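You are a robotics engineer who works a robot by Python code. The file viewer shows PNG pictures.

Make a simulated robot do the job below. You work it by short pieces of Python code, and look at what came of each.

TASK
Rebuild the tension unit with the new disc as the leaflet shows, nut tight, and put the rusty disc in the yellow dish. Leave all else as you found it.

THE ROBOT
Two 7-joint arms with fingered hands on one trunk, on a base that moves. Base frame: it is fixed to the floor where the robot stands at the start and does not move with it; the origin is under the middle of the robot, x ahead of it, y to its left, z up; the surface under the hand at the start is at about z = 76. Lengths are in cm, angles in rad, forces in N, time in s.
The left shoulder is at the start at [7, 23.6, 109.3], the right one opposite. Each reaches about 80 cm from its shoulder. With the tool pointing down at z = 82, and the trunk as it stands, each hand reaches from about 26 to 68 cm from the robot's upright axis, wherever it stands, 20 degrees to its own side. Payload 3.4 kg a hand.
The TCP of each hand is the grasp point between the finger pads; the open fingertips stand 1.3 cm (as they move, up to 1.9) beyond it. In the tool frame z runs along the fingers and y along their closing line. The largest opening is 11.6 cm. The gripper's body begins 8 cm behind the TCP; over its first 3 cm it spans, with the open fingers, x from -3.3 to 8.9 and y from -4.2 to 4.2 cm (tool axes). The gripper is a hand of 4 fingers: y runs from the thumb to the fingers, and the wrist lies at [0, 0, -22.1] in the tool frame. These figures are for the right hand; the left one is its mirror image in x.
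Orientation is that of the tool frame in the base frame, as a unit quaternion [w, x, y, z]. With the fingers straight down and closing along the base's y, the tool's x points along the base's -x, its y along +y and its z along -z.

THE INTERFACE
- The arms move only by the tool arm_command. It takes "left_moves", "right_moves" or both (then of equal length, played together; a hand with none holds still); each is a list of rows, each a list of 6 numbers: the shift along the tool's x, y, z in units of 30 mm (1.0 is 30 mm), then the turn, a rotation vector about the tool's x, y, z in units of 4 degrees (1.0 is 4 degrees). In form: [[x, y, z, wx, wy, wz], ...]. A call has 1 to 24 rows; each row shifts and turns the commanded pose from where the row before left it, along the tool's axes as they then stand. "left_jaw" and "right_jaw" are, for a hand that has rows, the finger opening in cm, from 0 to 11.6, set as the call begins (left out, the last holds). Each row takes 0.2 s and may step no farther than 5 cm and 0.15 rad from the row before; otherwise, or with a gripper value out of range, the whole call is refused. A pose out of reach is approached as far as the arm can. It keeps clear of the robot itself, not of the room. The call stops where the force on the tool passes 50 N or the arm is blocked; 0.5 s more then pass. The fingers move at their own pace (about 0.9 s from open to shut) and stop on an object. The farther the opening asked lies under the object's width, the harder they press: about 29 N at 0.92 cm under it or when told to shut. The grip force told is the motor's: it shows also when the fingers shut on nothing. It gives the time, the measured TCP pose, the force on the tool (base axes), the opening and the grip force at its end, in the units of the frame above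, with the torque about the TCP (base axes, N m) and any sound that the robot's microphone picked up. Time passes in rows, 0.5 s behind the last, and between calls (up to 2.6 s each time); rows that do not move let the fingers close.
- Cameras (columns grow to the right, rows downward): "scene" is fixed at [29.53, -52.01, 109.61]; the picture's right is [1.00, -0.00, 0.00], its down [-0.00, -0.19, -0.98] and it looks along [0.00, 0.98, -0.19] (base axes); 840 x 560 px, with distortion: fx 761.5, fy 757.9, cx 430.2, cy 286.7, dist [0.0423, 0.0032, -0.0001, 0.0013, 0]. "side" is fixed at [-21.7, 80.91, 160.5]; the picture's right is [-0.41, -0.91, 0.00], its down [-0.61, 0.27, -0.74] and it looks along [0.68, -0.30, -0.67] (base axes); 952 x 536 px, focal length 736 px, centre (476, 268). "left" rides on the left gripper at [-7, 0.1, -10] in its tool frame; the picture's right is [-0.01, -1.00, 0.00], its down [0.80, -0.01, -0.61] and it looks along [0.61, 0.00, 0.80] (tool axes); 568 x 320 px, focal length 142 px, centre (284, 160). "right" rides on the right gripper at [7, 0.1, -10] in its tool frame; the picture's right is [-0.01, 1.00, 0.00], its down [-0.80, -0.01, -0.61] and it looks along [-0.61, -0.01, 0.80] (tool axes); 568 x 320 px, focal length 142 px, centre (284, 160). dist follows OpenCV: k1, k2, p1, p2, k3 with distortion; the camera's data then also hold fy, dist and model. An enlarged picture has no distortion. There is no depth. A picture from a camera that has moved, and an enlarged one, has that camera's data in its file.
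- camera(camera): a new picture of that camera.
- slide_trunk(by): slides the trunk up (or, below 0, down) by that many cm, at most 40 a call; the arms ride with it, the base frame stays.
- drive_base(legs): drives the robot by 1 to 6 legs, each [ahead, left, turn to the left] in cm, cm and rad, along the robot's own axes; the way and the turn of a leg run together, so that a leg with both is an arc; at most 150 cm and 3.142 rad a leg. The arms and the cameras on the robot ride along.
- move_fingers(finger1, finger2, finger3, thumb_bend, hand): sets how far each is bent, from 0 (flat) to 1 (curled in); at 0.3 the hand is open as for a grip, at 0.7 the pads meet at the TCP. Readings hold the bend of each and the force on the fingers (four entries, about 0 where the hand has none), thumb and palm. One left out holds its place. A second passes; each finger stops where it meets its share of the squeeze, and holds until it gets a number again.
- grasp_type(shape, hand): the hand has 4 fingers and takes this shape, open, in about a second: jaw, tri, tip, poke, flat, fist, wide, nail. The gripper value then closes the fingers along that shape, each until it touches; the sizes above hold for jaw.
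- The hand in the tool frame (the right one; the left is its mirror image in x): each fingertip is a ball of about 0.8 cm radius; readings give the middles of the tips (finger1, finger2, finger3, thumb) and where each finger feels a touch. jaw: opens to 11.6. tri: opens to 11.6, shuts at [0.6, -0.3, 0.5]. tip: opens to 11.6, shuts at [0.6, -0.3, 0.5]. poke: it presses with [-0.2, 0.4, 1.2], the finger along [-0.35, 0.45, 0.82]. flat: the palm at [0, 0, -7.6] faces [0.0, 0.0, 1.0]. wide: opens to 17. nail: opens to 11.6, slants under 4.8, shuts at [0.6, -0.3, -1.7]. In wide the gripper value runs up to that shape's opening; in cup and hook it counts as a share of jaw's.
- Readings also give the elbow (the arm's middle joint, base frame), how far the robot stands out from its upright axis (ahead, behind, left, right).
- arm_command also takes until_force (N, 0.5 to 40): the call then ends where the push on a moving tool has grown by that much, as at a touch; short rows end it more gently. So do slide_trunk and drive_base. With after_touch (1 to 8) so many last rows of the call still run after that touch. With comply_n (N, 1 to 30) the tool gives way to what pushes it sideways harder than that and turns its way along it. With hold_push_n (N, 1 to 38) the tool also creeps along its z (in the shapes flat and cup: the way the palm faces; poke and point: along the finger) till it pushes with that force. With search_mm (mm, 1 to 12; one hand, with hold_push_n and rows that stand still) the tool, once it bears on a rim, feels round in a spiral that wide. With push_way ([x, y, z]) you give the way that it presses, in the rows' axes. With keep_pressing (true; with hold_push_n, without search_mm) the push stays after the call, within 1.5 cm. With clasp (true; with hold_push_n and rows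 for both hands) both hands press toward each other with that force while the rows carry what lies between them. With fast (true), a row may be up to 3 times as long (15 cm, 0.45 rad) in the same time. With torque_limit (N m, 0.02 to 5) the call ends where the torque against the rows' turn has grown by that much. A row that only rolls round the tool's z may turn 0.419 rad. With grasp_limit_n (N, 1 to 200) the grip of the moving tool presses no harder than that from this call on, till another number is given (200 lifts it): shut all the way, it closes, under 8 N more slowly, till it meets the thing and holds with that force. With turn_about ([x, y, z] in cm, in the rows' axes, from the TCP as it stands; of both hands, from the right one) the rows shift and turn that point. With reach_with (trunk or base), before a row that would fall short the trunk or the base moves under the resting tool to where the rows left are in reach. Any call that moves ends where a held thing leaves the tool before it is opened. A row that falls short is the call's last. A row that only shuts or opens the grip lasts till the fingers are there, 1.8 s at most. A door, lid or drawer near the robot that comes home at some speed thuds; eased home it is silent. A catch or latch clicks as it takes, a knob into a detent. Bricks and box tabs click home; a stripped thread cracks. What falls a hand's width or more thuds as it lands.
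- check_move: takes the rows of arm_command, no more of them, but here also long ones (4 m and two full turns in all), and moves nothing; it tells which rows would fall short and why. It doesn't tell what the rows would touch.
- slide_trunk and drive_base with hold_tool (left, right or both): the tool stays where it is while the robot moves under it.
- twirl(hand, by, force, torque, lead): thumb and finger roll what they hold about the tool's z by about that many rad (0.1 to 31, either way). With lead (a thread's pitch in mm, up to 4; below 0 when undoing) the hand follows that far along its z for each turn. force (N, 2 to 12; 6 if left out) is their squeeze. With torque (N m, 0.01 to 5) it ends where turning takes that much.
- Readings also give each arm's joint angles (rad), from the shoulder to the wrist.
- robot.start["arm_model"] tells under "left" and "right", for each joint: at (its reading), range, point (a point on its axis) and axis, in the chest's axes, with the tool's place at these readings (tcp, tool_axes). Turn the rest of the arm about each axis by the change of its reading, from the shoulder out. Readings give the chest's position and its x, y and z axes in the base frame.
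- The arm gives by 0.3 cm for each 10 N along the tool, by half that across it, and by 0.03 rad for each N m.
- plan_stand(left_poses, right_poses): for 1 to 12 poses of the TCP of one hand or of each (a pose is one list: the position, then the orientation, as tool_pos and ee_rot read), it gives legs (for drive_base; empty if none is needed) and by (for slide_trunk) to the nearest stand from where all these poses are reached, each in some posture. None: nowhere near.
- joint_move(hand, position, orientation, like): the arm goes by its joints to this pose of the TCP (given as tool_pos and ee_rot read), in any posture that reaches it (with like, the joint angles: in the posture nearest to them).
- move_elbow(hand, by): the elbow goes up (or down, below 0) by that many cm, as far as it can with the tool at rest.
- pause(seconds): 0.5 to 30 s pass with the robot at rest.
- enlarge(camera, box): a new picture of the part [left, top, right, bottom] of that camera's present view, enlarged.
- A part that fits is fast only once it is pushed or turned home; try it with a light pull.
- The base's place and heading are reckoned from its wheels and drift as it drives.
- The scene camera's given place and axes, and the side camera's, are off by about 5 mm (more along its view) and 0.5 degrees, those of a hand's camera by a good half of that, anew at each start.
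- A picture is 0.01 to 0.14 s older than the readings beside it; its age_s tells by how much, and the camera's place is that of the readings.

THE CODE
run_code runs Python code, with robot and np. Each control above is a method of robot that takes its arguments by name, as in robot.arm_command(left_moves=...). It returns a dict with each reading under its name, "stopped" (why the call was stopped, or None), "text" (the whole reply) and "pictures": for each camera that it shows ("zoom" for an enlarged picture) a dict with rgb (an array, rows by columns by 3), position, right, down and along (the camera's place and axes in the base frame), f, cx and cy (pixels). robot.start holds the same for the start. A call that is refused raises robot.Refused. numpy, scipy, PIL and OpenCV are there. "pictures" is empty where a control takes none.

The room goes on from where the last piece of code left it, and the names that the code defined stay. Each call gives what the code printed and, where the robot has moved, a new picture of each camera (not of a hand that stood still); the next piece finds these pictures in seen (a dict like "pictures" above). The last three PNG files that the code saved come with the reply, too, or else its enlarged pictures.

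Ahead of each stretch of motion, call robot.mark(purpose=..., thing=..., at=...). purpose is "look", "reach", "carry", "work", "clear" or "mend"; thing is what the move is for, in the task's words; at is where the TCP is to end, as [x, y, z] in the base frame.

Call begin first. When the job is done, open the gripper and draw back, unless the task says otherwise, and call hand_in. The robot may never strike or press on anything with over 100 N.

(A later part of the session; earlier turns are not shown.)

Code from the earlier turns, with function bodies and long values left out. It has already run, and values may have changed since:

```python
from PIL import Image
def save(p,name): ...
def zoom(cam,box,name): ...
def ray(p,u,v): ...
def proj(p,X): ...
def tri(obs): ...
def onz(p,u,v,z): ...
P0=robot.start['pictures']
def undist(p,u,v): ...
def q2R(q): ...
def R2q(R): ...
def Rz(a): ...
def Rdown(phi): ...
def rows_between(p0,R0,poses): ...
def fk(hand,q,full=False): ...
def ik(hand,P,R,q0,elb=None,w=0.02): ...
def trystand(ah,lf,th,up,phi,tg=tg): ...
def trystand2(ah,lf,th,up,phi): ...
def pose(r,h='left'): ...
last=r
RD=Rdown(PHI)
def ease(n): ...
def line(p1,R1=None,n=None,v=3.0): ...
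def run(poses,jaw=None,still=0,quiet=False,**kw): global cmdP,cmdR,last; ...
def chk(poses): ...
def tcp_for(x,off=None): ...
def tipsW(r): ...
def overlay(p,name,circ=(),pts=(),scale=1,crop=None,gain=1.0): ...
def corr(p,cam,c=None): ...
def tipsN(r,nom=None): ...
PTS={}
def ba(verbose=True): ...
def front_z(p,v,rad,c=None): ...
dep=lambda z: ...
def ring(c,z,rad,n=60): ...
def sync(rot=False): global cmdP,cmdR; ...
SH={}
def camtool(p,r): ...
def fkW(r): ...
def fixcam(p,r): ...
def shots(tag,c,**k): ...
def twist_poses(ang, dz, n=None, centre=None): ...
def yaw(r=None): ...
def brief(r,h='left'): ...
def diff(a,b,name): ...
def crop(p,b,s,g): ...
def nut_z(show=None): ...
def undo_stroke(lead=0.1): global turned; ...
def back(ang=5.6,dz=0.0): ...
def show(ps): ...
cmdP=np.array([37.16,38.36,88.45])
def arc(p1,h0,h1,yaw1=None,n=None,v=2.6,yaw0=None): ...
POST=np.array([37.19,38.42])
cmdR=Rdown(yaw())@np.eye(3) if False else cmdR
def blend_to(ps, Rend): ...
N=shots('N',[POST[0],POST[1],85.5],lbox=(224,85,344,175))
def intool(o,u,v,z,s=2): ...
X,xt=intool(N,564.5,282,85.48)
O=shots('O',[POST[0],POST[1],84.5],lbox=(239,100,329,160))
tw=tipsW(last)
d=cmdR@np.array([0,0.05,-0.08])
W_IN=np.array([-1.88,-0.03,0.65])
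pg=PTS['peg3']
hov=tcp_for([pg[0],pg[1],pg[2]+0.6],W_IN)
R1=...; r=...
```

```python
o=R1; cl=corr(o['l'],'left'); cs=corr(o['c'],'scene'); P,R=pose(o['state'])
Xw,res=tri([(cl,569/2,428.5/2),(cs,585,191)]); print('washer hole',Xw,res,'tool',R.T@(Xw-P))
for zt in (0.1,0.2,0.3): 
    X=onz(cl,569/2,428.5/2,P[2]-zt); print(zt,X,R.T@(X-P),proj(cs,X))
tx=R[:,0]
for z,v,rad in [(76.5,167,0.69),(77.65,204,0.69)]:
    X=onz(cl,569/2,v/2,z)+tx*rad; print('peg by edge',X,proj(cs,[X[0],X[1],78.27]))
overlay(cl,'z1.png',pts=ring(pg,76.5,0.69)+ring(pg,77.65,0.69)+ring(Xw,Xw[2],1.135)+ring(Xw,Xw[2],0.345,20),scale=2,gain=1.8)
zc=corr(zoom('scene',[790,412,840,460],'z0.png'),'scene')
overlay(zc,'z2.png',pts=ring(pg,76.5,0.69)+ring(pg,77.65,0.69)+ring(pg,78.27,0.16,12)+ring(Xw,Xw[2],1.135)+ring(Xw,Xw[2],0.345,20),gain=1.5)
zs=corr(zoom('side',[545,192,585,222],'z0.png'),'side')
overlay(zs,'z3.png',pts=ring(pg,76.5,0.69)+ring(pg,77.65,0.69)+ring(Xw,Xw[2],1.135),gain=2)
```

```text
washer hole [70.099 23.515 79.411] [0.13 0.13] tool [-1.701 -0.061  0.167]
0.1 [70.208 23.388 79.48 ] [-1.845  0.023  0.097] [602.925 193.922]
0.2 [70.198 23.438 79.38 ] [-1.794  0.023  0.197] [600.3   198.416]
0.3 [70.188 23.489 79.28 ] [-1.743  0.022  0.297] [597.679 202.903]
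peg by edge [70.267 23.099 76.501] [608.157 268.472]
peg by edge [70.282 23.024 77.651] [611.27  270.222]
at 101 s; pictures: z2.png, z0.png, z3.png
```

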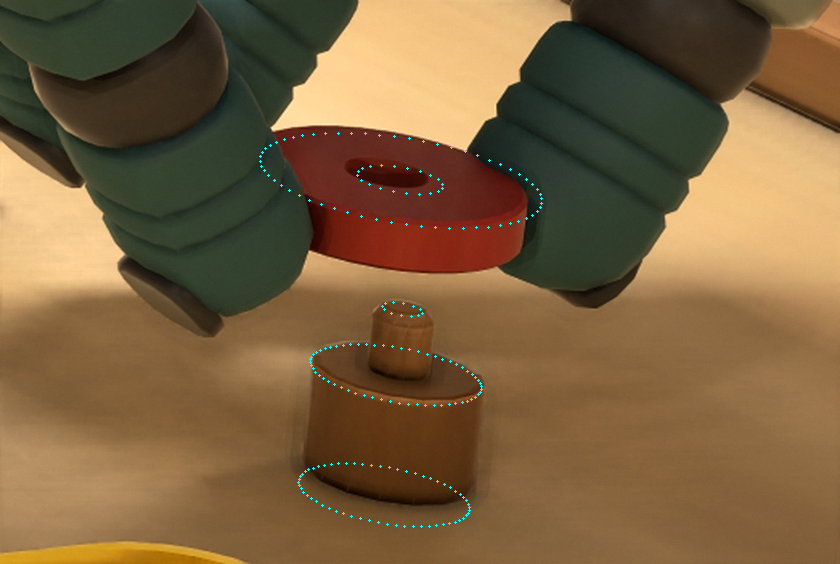

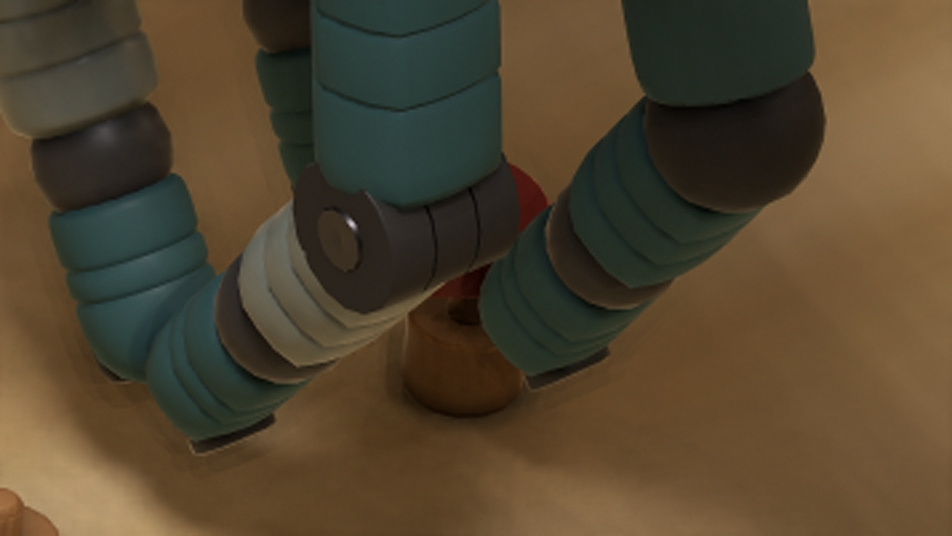

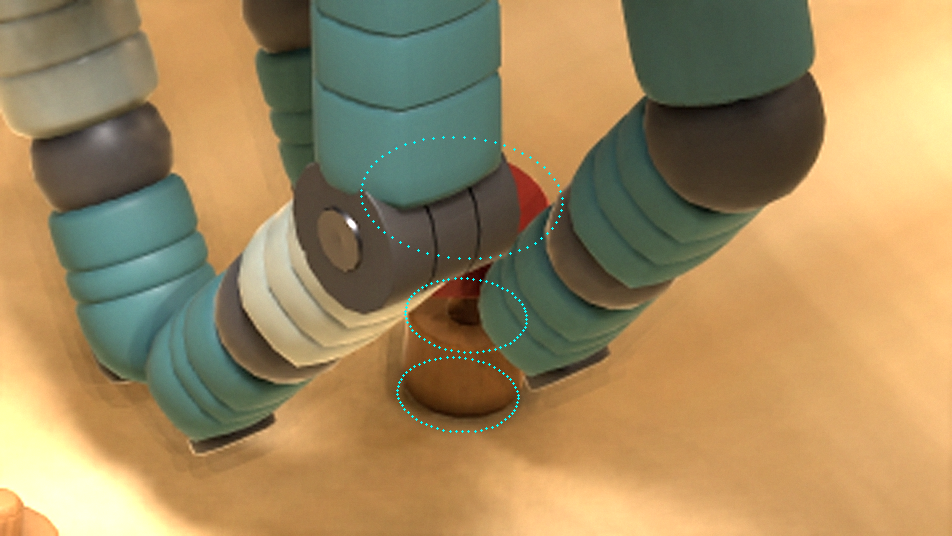

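```python
d=cmdR@np.array([-0.40,0.0,0.55])
r=run(line(cmdP+d,n=3))
def pegshots(tag,pg,dz=0.6):
    o={'state':last}
    o['l']=fixcam(zoom('left',[249,100,319,150],'z0.png'),last); overlay(o['l'],'z1.png',scale=2,gain=1.7)
    c=np.array(pg)+[0,0,dz]
    u,v=proj(corr(P0['scene'],'scene'),c); u+= (u-430)*0.0423*(((u-430)/761)**2+((v-287)/758)**2); u=min(u,812)
    o['c']=zoom('scene',[int(u-28),int(v-24),int(u+28),int(v+24)],'z0.png')
    cs=corr(o['c'],'scene'); overlay(cs,'z2.png',pts=[np.array(pg)+[0,0,h] for h in np.arange(-1.6,3,0.1)],gain=1.5)
    SH[tag]=o; return o
R2=pegshots('R2',pg)
```

```text
t 103.2 stop None | P [69.81 24.81 79.09] cmd-P [ 0.077 -0.058 -0.104] yaw 10.1 rot err [ 0.002 -0.001  0.002] zax [0.001 0.002] F [-0.2, -0.2, -1.1] T [-0.01, -0.01, 0.01] w 1.28 gf 5.3
   tips [[-1.96, 1.65, 0.39], [1.86, 0.7, 0.5], [1.84, -0.56, 0.5], [-1.91, -1.87, 0.38]] ff [4.3, 0.1, 0.0, 0.0, 4.4, 0.0] touch [[-1.8, 1.14, 0.37], None, None, [-1.88, -1.22, 0.41]] 
   q [0.806, 0.557, -0.454, 0.747, 0.703, -1.468, 0.218] chest z 121.33
at 103 s; pictures: scene, left, side, z1.png, z0.png, z2.png
```

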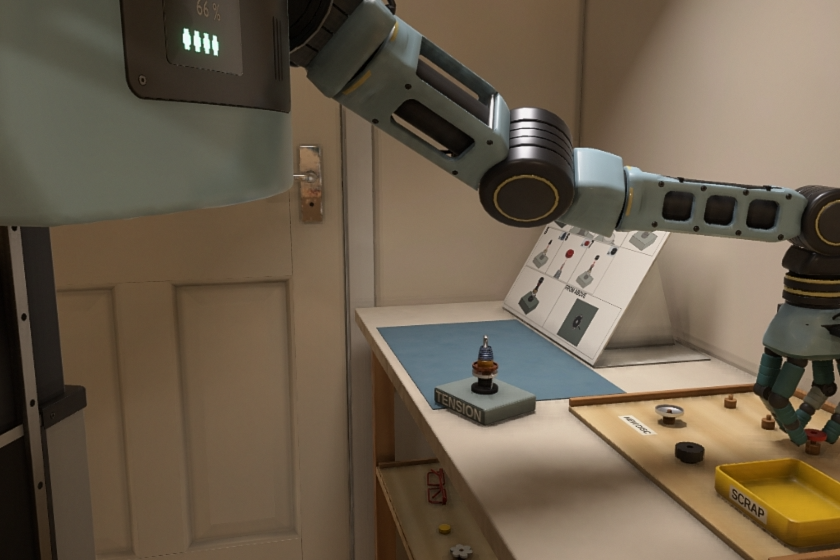

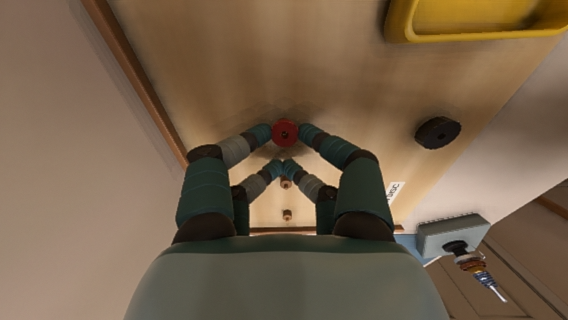

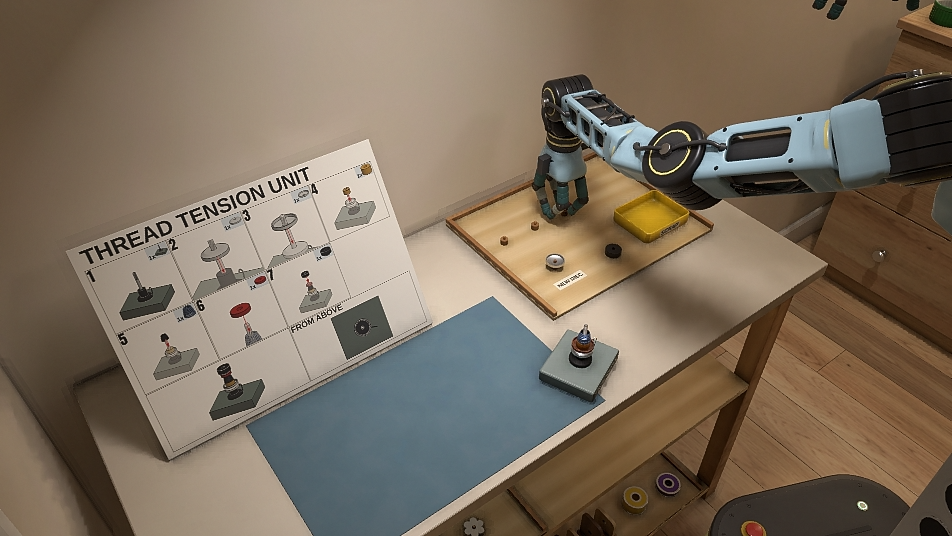

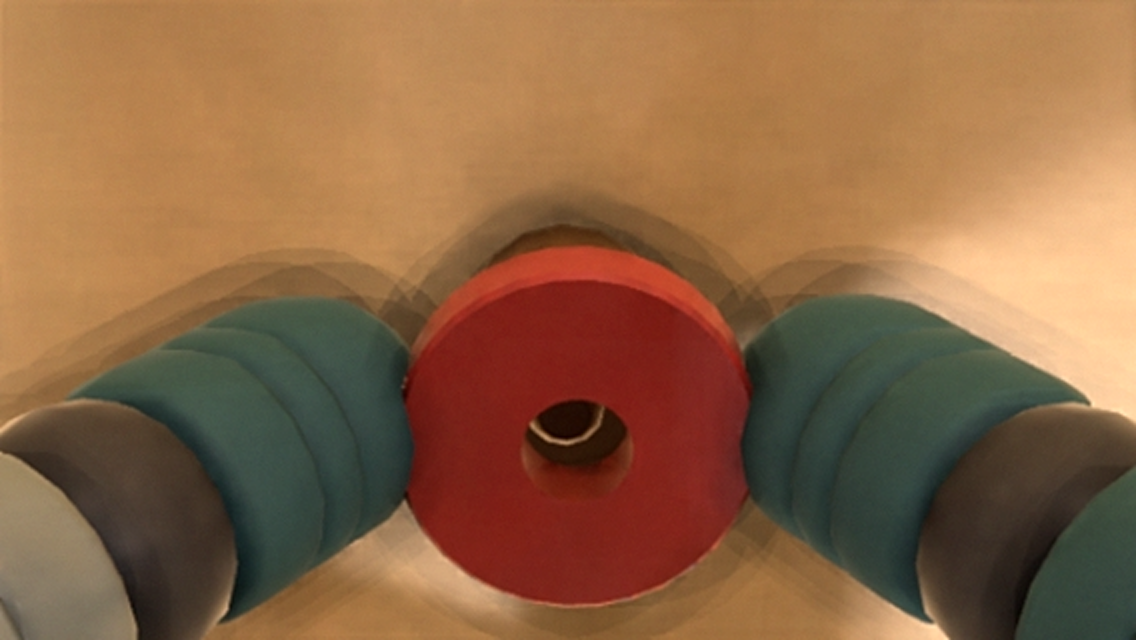

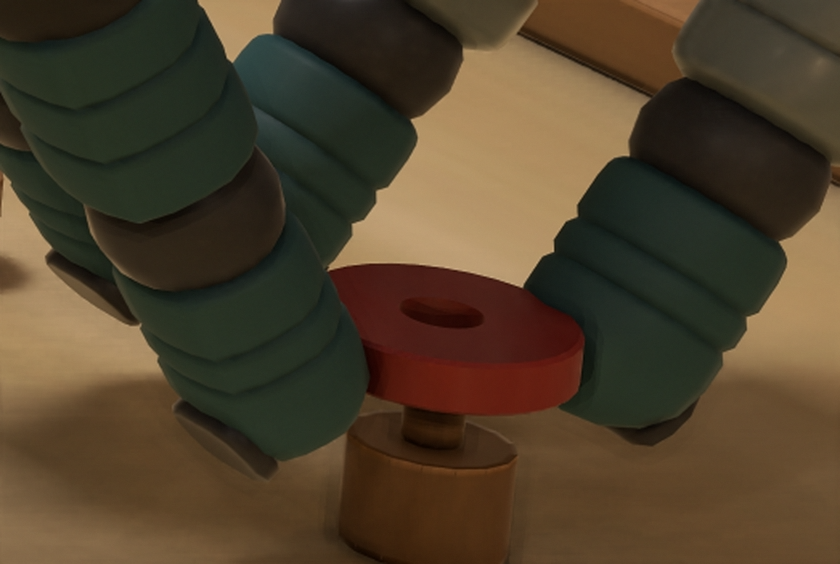

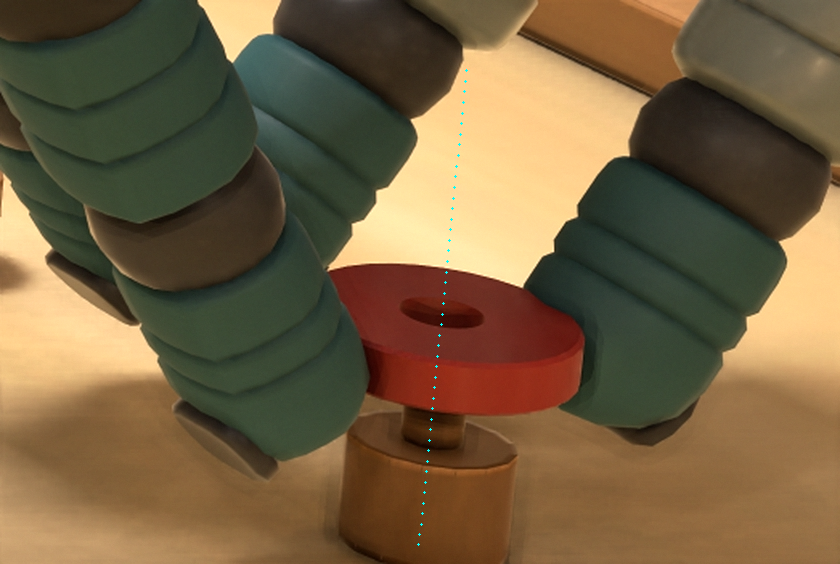

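```python
p1=cmdP+cmdR@np.array([0,0.05,0.15]); p2=p1+[0,0,-0.65]
r=run([(p1,cmdR)]+[(p1+(p2-p1)*k,cmdR) for k in (0.3,0.6,0.85,1.0)],until_force=2.0)
R3=pegshots('R3',pg,dz=0)
```

```text
t 104.4 stop None | P [69.91 24.88 78.38] cmd-P [ 0.026 -0.119 -0.194] yaw 10.1 rot err [ 0.002 -0.001  0.002] zax [0.001 0.002] F [-0.3, -0.3, 0.8] T [-0.02, 0.04, -0.02] w 1.28 gf 5.4
   tips [[-1.96, 1.65, 0.39], [1.86, 0.7, 0.5], [1.84, -0.56, 0.5], [-1.91, -1.87, 0.38]] ff [4.3, 0.0, 0.0, 0.1, 4.3, 0.1] touch [[-1.79, 1.11, 0.39], None, None, [-1.93, -1.14, 0.47]] 
   q [0.817, 0.543, -0.457, 0.702, 0.7, -1.442, 0.202] chest z 121.33
at 104 s; pictures: scene, left, side, z1.png, z0.png, z2.png
```

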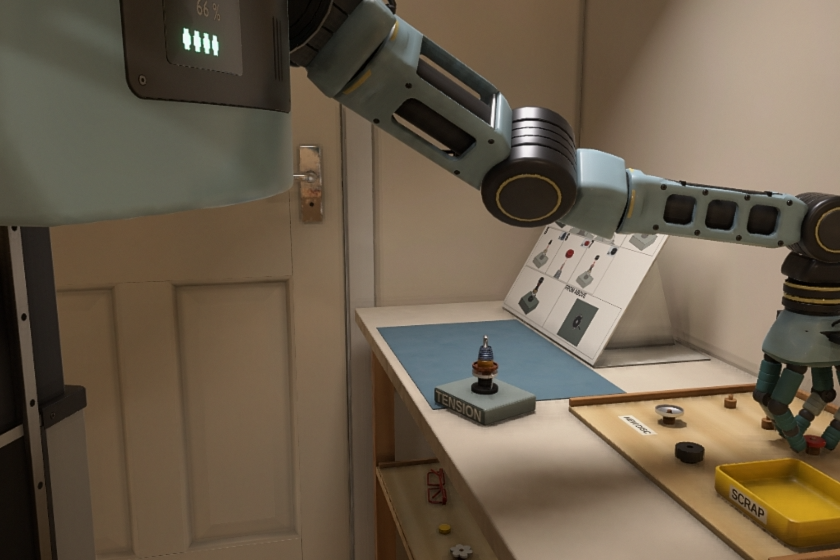

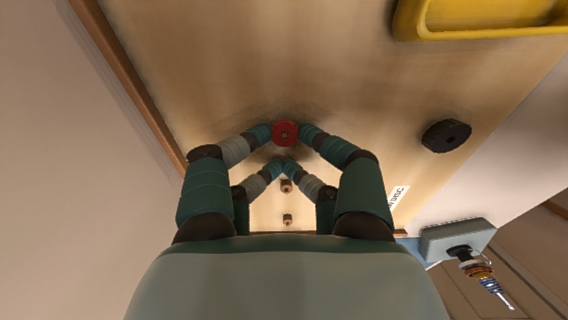

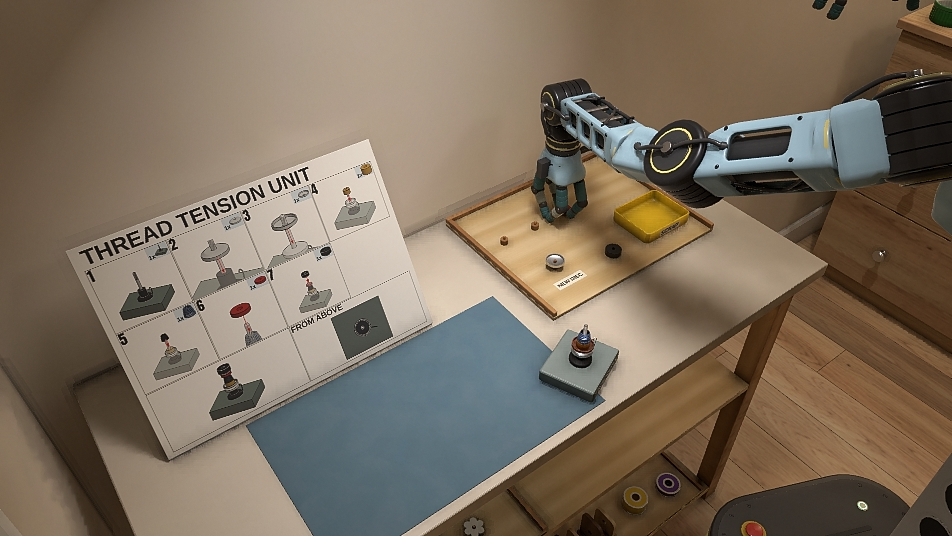

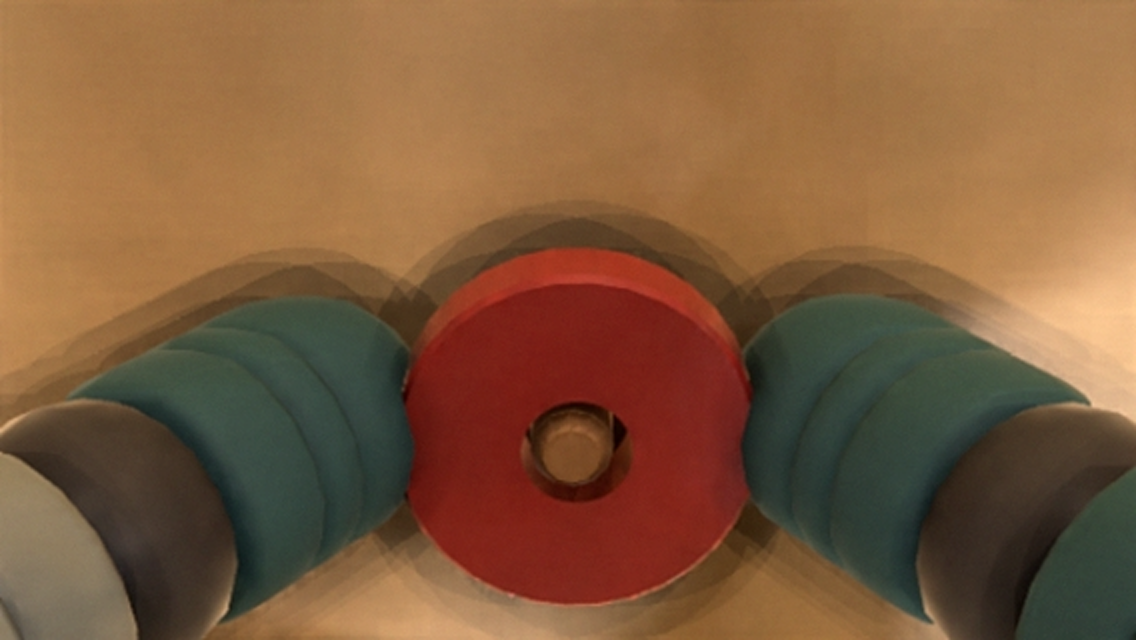

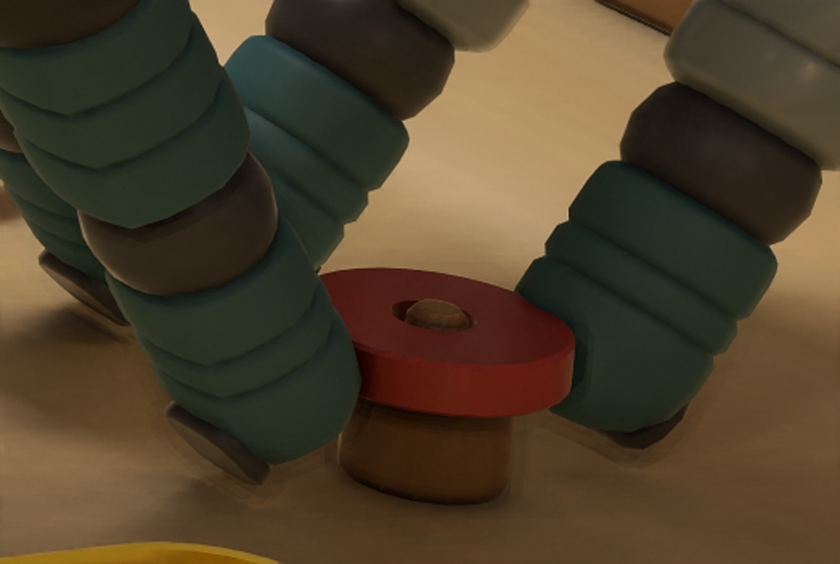

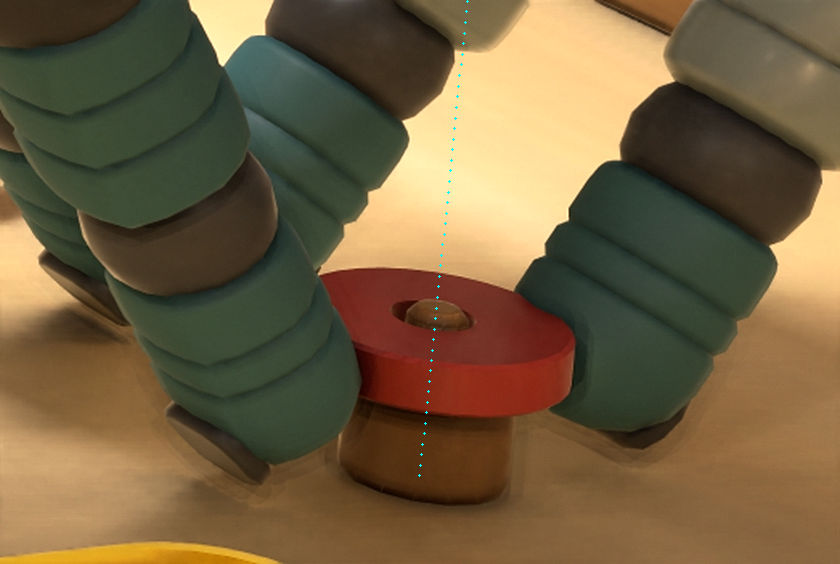

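```python
REC={'washer_peg':cmdP.copy()}
PXY=np.array([36.95,40.22])   # commanded TCP that puts the pinch on the post
robot.mark(purpose="clear",thing="red washer",at=[float(v) for v in cmdP+[0,0,2]])
r=run([(cmdP,cmdR)]*2+line(cmdP+[0,0,1.8],n=3),jaw=3.2)
robot.mark(purpose="reach",thing="spring",at=[36.95,40.22,83.8])
ps=blend_to(arc([PXY[0],PXY[1],87.4],9,4.5),RD)
ps+=[(np.array([PXY[0],PXY[1],87.4+(83.8-87.4)*k]),RD) for k in (0.2,0.42,0.64,0.83,0.95,1.0)]
show(ps)
r=run(ps)
T1=shots('T1',[POST[0],POST[1],83.5],lbox=(239,100,329,160),side=False)
zz=zoom('scene',[740,400,840,470],'z3.png')
```

```text
t 106.5 stop None | P [69.94 24.79 80.05] cmd-P [-0.004 -0.029 -0.064] yaw 10.1 rot err [ 0.002 -0.001  0.002] zax [0.001 0.002] F [-0.5, 0.6, -0.5] T [0.01, 0.0, 0.0] w 3.37 gf 0.0
   tips [[-1.92, 2.47, 0.4], [1.9, 2.41, 0.46], [1.88, -2.45, 0.57], [-1.89, -2.38, 0.41]] ff [0.0, 0.0, 0.0, 0.0, 0.0, 0.1] touch None 
   q [0.808, 0.567, -0.447, 0.773, 0.705, -1.494, 0.223] chest z 121.33
[[69.8, 24.8, 80.8], [69.3, 25.1, 82.1], [68.1, 25.6, 83.5], [66.2, 26.5, 84.9], [63.7, 27.7, 86.0], [60.9, 29.0, 87.1], [57.8, 30.5, 87.9], [54.5, 32.0, 88.6], [51.3, 33.5, 89.1], [48.1, 35.0, 89.4], [45.1, 36.4, 89.5], [42.4, 37.7, 89.4], [40.2, 38.7, 89.2], [38.4, 39.5, 88.8], [37.3, 40.1, 88.1], [37.0, 40.2, 87.4], [37.0, 40.2, 86.7], [37.0, 40.2, 85.9], [37.0, 40.2, 85.1], [37.0, 40.2, 84.4], [37.0, 40.2, 84.0], [37.0, 40.2, 83.8]]
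t 112.0 stop None | P [36.76 40.19 83.86] cmd-P [ 0.19  0.03 -0.06] yaw 10.1 rot err [ 0.002 -0.001  0.002] zax [0.001 0.002] F [0.4, 1.2, -0.3] T [-0.02, -0.01, 0.0] w 3.36 gf 0.1
   tips [[-1.92, 2.47, 0.4], [1.9, 2.41, 0.46], [1.88, -2.45, 0.57], [-1.89, -2.38, 0.41]] ff [0.0, 0.1, 0.1, 0.0, 0.1, 0.0] touch None 
   q [-0.833, 0.586, 0.864, 2.042, 0.939, -1.648, 0.035] chest z 121.33
at 112 s; pictures: scene, left, side, z1.png, z2.png, z3.png
```

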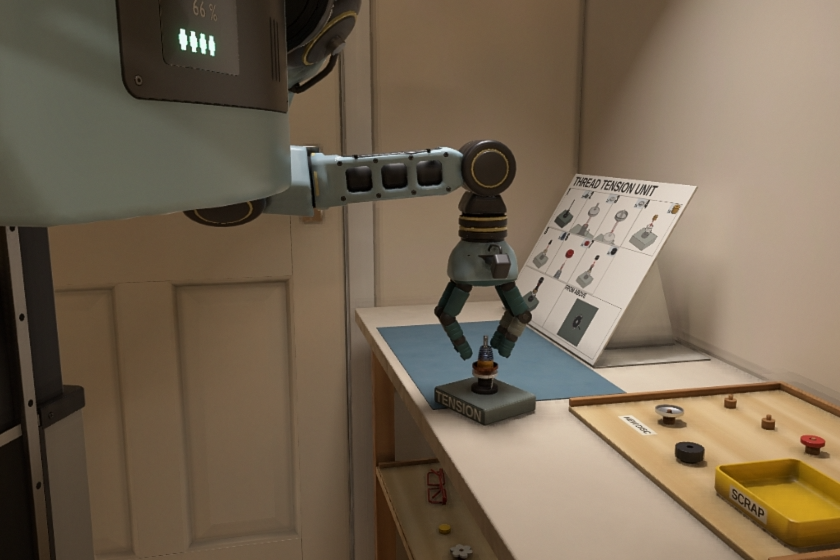

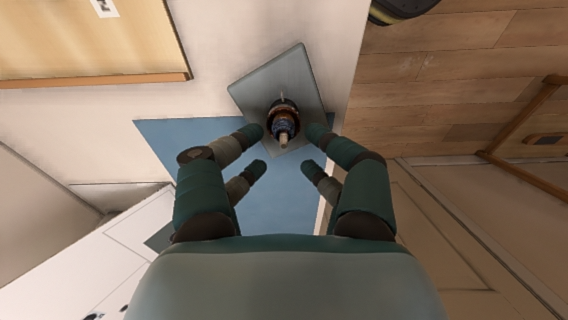

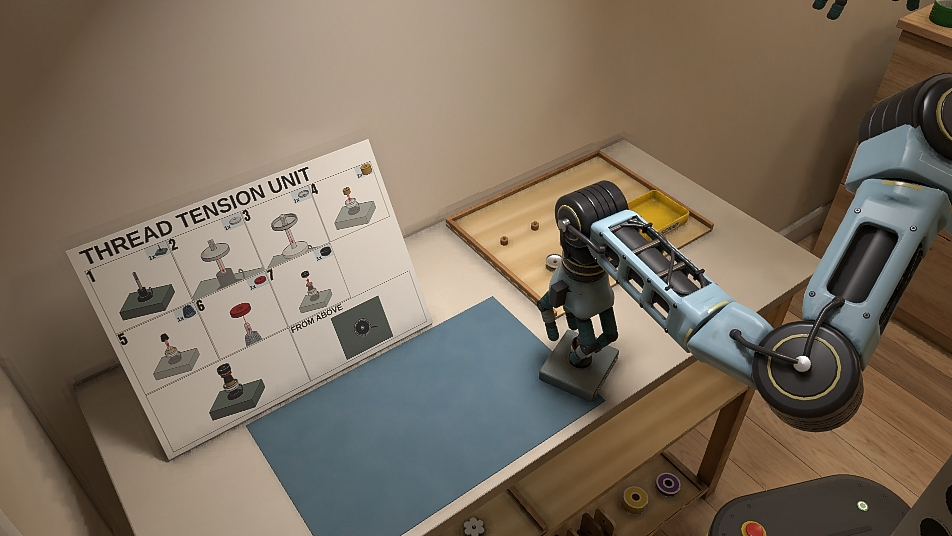

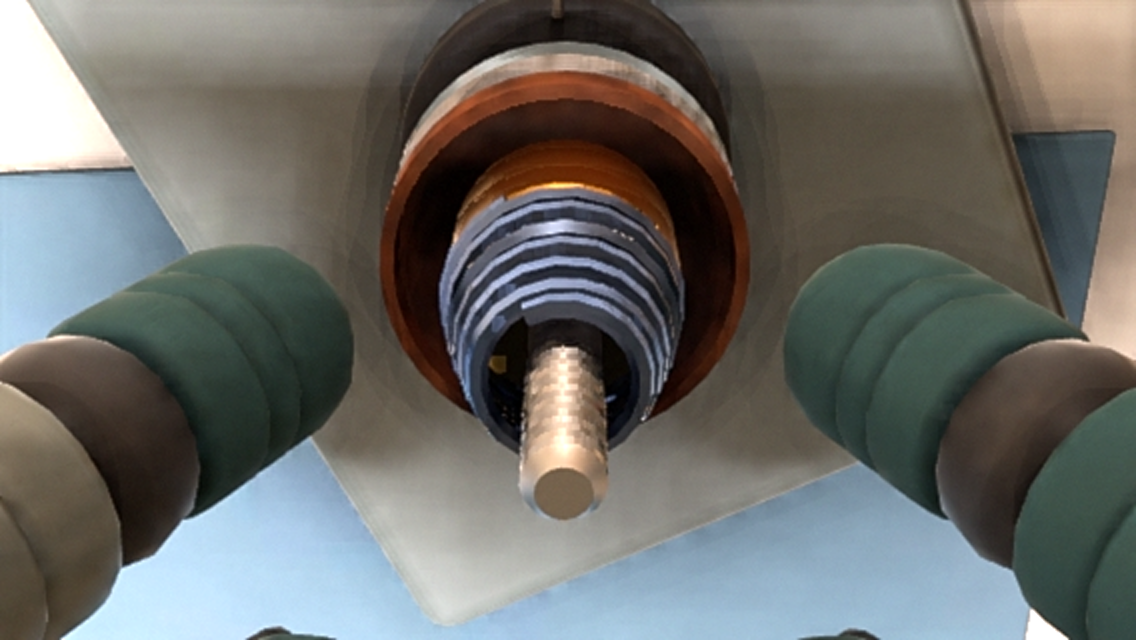

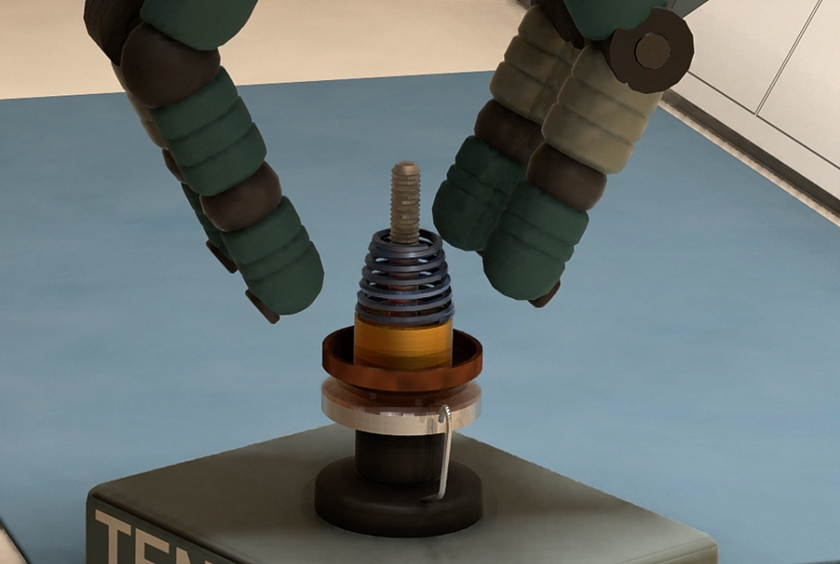

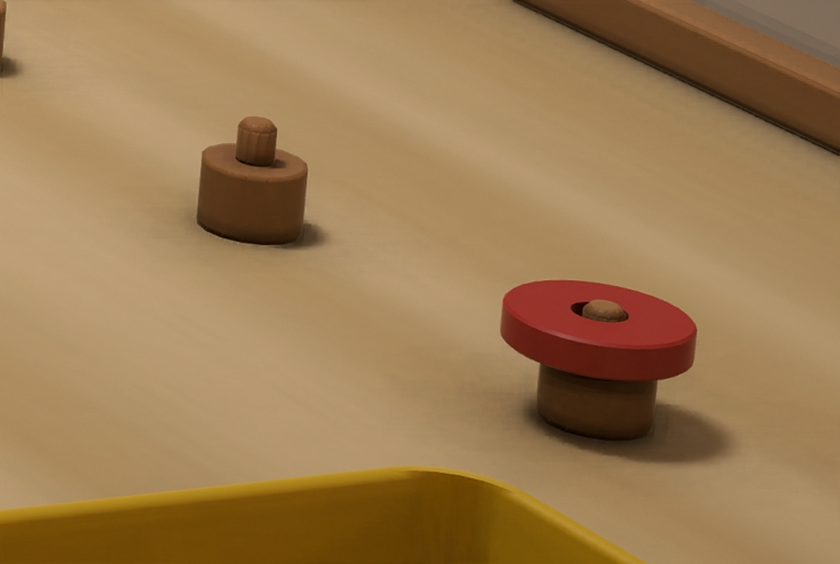

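```python
r=run(line(cmdP+[0,0,-0.03],n=2),jaw=0,still=5,grasp_limit_n=5)
T2=shots('T2',[POST[0],POST[1],83.5],lbox=(239,100,329,160),side=False)
Image.open('z2.png').save('z3.png')
ff=r['left_finger forces']
if min(ff[0],ff[4])>1.5:
    robot.mark(purpose="carry",thing="spring, to a peg on the tray",at=[68.3,31.6,79.1])
    r=run(line(cmdP+[0,0,3.7],n=8),until_force=4)
    T3=shots('T3',[POST[0],POST[1],85.5],lbox=(239,100,329,160),side=False)
```

```text
t 114.4 stop None | P [36.85 40.25 83.79] cmd-P [ 0.1  -0.03 -0.02] yaw 10.1 rot err [ 0.002 -0.001  0.002] zax [0.001 0.002] F [-0.3, -0.03, 0.38] T [0.02, 0.0, 0.0] w 0.94 gf 5.3
   tips [[-1.83, 1.58, 0.38], [1.83, 0.74, 0.57], [1.89, -0.53, 0.48], [-1.92, -1.49, 0.41]] ff [4.0, 0.1, 0.0, 0.0, 3.9, 0.0] touch [[-1.74, 0.97, 0.57], None, None, [-1.89, -0.77, 0.57]] 
   q [-0.833, 0.586, 0.862, 2.042, 0.937, -1.646, 0.037] chest z 121.33
t 116.8 stop None | P [36.93 40.18 87.49] cmd-P [ 0.02  0.04 -0.02] yaw 10.1 rot err [ 0.002 -0.001  0.002] zax [0.001 0.002] F [0.4, -0.1, -0.6] T [-0.01, 0.01, 0.0] w 0.86 gf 4.9
   tips [[-1.83, 1.58, 0.38], [1.83, 0.74, 0.57], [1.89, -0.53, 0.48], [-1.92, -1.49, 0.41]] ff [4.0, 0.1, 0.0, 0.1, 4.0, 0.0] touch [[-1.76, 1.01, 0.51], None, None, [-1.91, -0.85, 0.5]] 
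   q [-0.836, 0.604, 0.955, 2.103, 0.995, -1.747, 0.054] chest z 121.33
at 117 s; pictures: scene, left, side, z3.png, z1.png, z2.png
```

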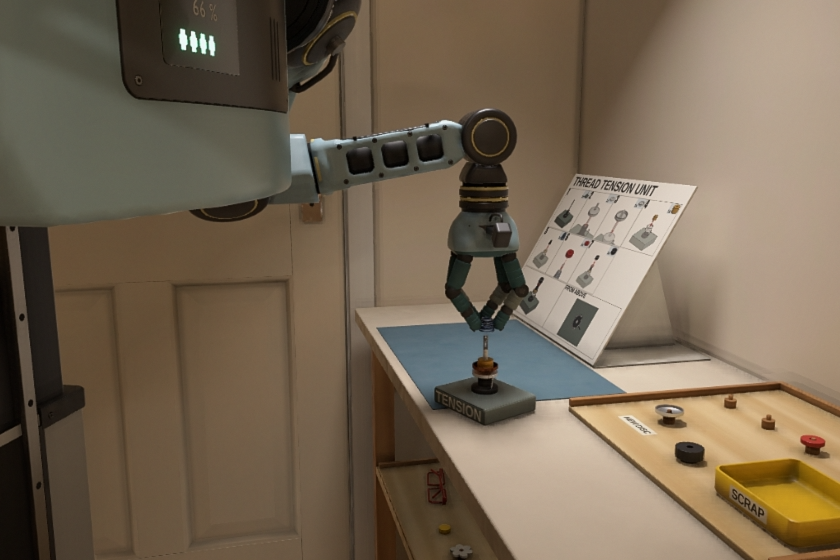

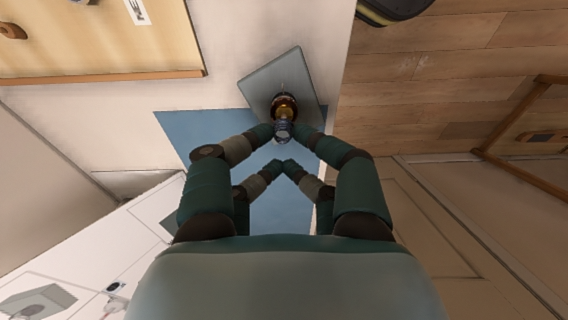

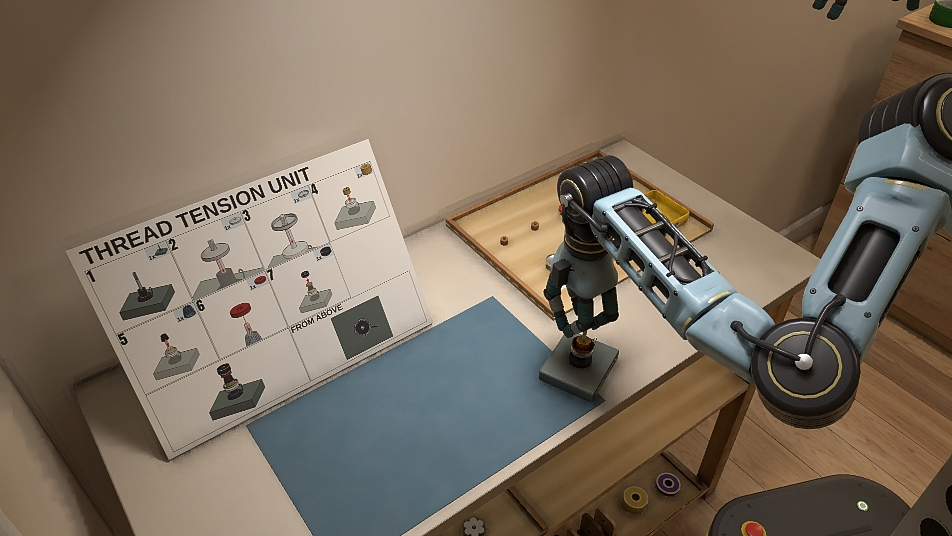

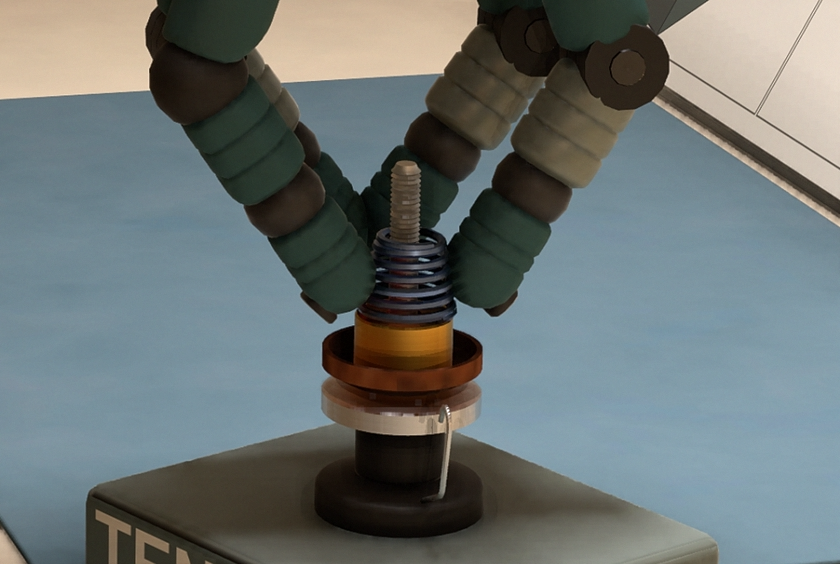

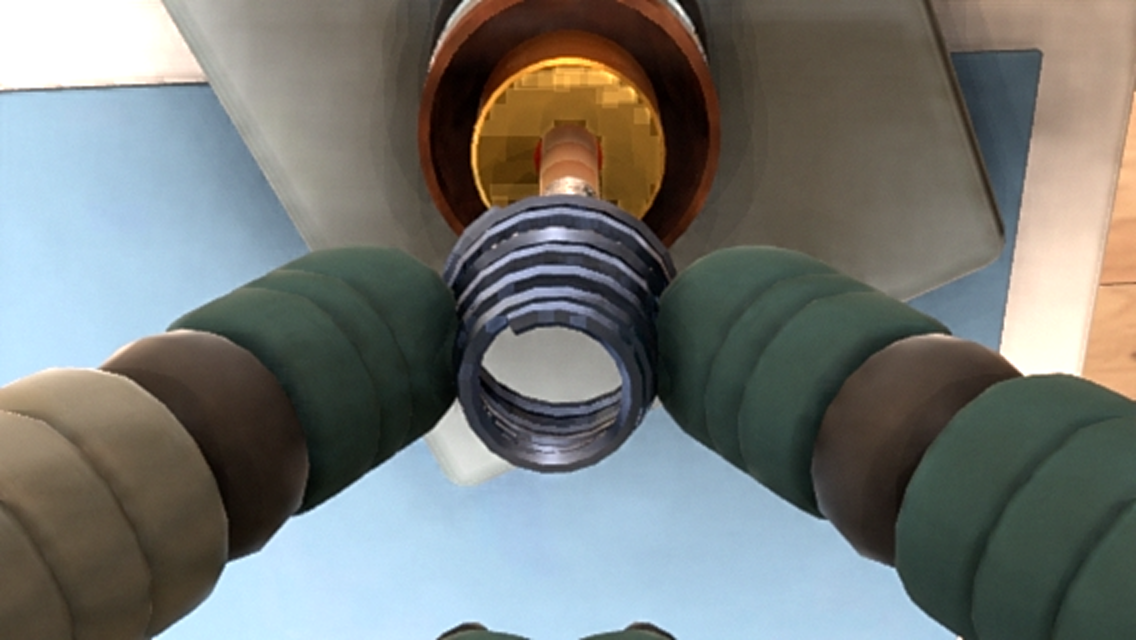

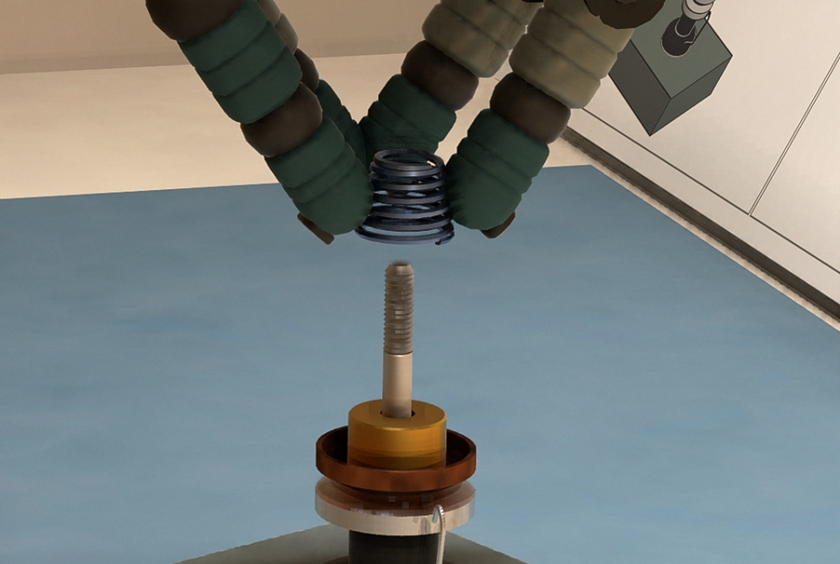

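```python
pg=PTS['peg2']
ps=blend_to(arc([68.27,31.53,79.85],3.5,8),RD); show(ps)
r=run(ps)
U1=pegshots('U1',pg)
```

```text
[[37.4, 40.1, 88.1], [38.9, 39.7, 88.6], [41.0, 39.1, 88.8], [43.7, 38.3, 88.9], [46.8, 37.5, 88.7], [50.2, 36.5, 88.3], [53.7, 35.6, 87.8], [57.2, 34.6, 87.0], [60.5, 33.7, 86.0], [63.4, 32.9, 84.9], [65.8, 32.2, 83.5], [67.4, 31.8, 82.1], [68.1, 31.6, 80.7], [68.3, 31.5, 79.8]]
t 120.2 stop None | P [68.24 31.66 79.92] cmd-P [ 0.03 -0.13 -0.07] yaw 10.1 rot err [ 0.002 -0.001  0.002] zax [0.001 0.002] F [-0.3, 0.3, -0.3] T [0.01, 0.0, -0.04] w 0.56 gf 4.6
   tips [[-1.95, 1.51, 0.4], [1.83, 0.74, 0.57], [1.89, -0.53, 0.48], [-1.92, -1.39, 0.5]] ff [3.8, 0.1, 0.0, 0.0, 3.9, 0.2] touch [[-1.83, 0.99, 0.6], None, None, [-1.92, -0.92, 0.66]] 
   q [0.773, 0.681, -0.422, 0.742, 0.775, -1.464, 0.101] chest z 121.33
at 120 s; pictures: scene, left, side, z1.png, z0.png, z2.png
```

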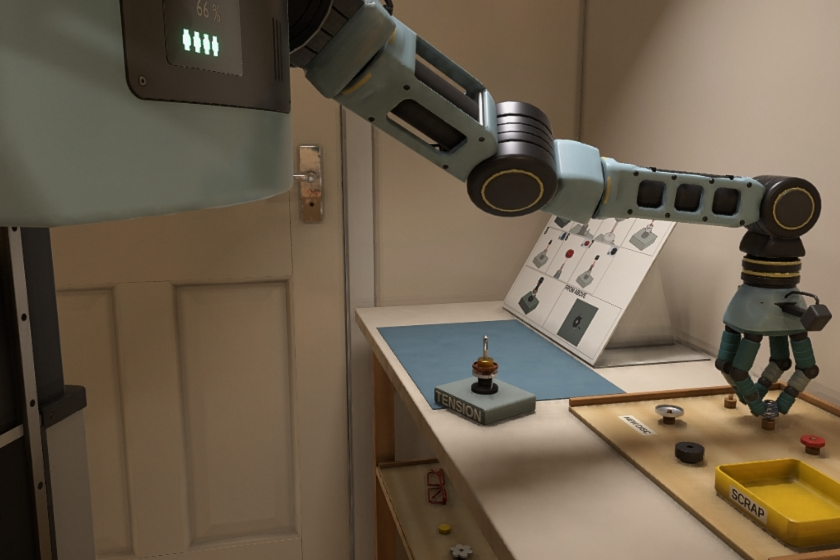

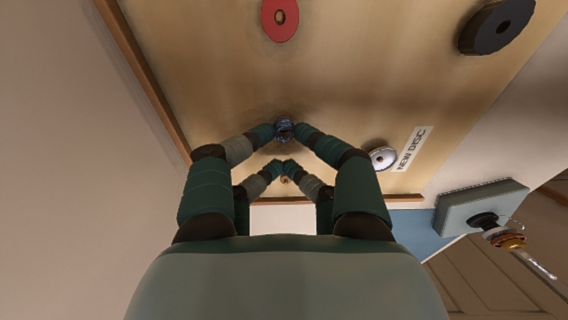

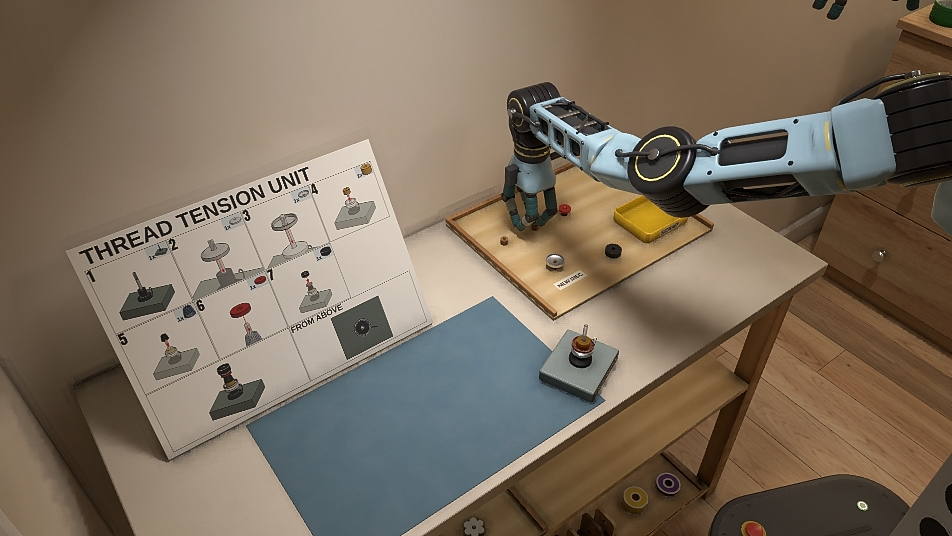

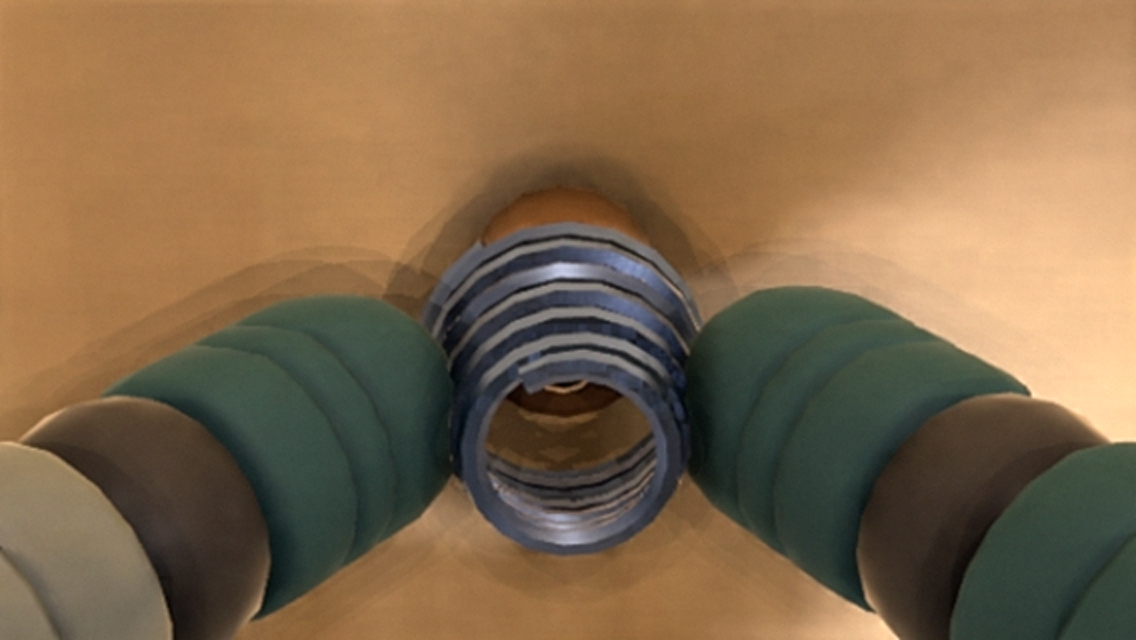

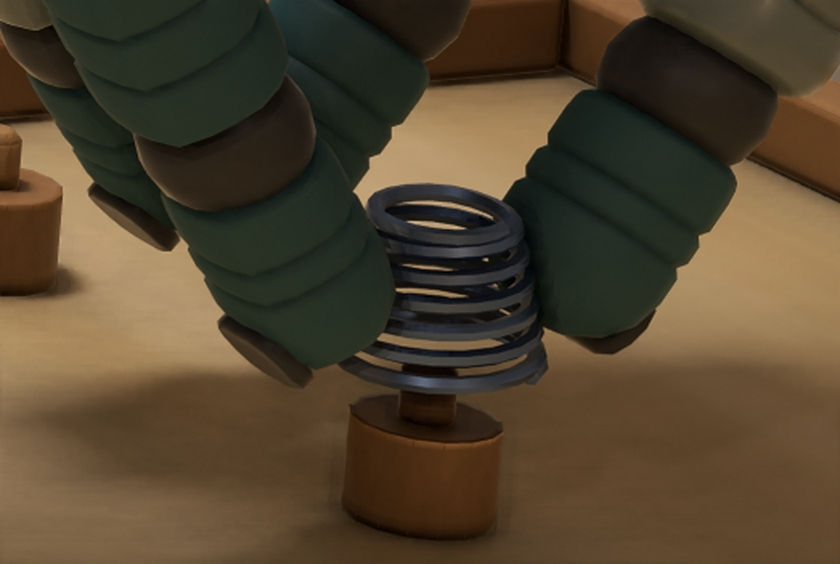

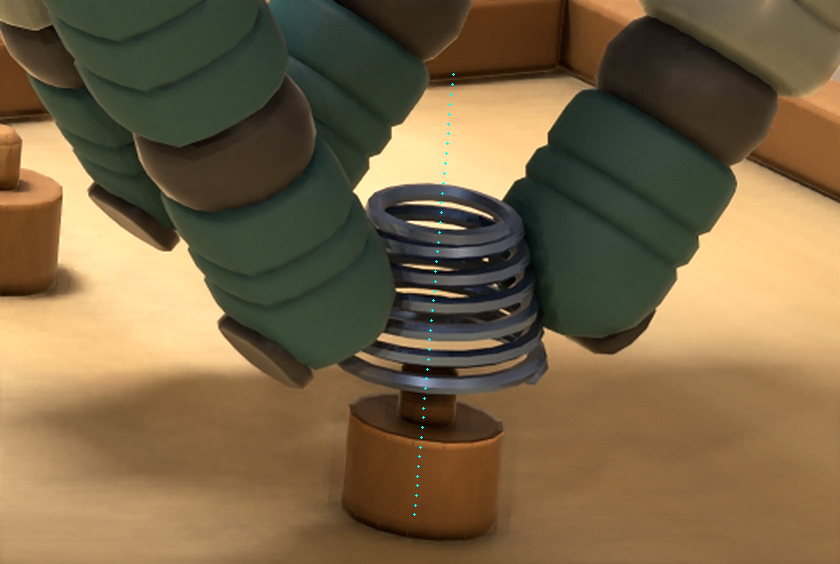

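```python
p1=cmdP+cmdR@np.array([0.13,-0.02,0.0]); p2=p1+[0,0,-0.7]
r=run([(p1,cmdR)]+[(p1+(p2-p1)*k,cmdR) for k in (0.2,0.5,0.8,1.0)],until_force=2.0)
U2=pegshots('U2',pg,dz=0.2)
```

```text
t 121.7 stop None | P [68.28 31.69 79.14] cmd-P [-0.052 -0.035  0.01 ] yaw 10.1 rot err [ 0.002 -0.001  0.002] zax [0.001 0.002] F [-0.1, 0.4, 1.4] T [-0.01, -0.01, 0.02] w 0.59 gf 5.3
   tips [[-1.97, 1.53, 0.53], [1.83, 0.74, 0.57], [1.89, -0.53, 0.48], [-1.92, -1.39, 0.5]] ff [4.6, 0.0, 0.0, 0.0, 4.2, 0.0] touch [[-1.78, 1.01, 0.6], None, None, [-1.92, -0.77, 0.56]] 
   q [0.778, 0.672, -0.422, 0.712, 0.771, -1.443, 0.089] chest z 121.33
at 122 s; pictures: scene, left, side, z1.png, z0.png, z2.png
```

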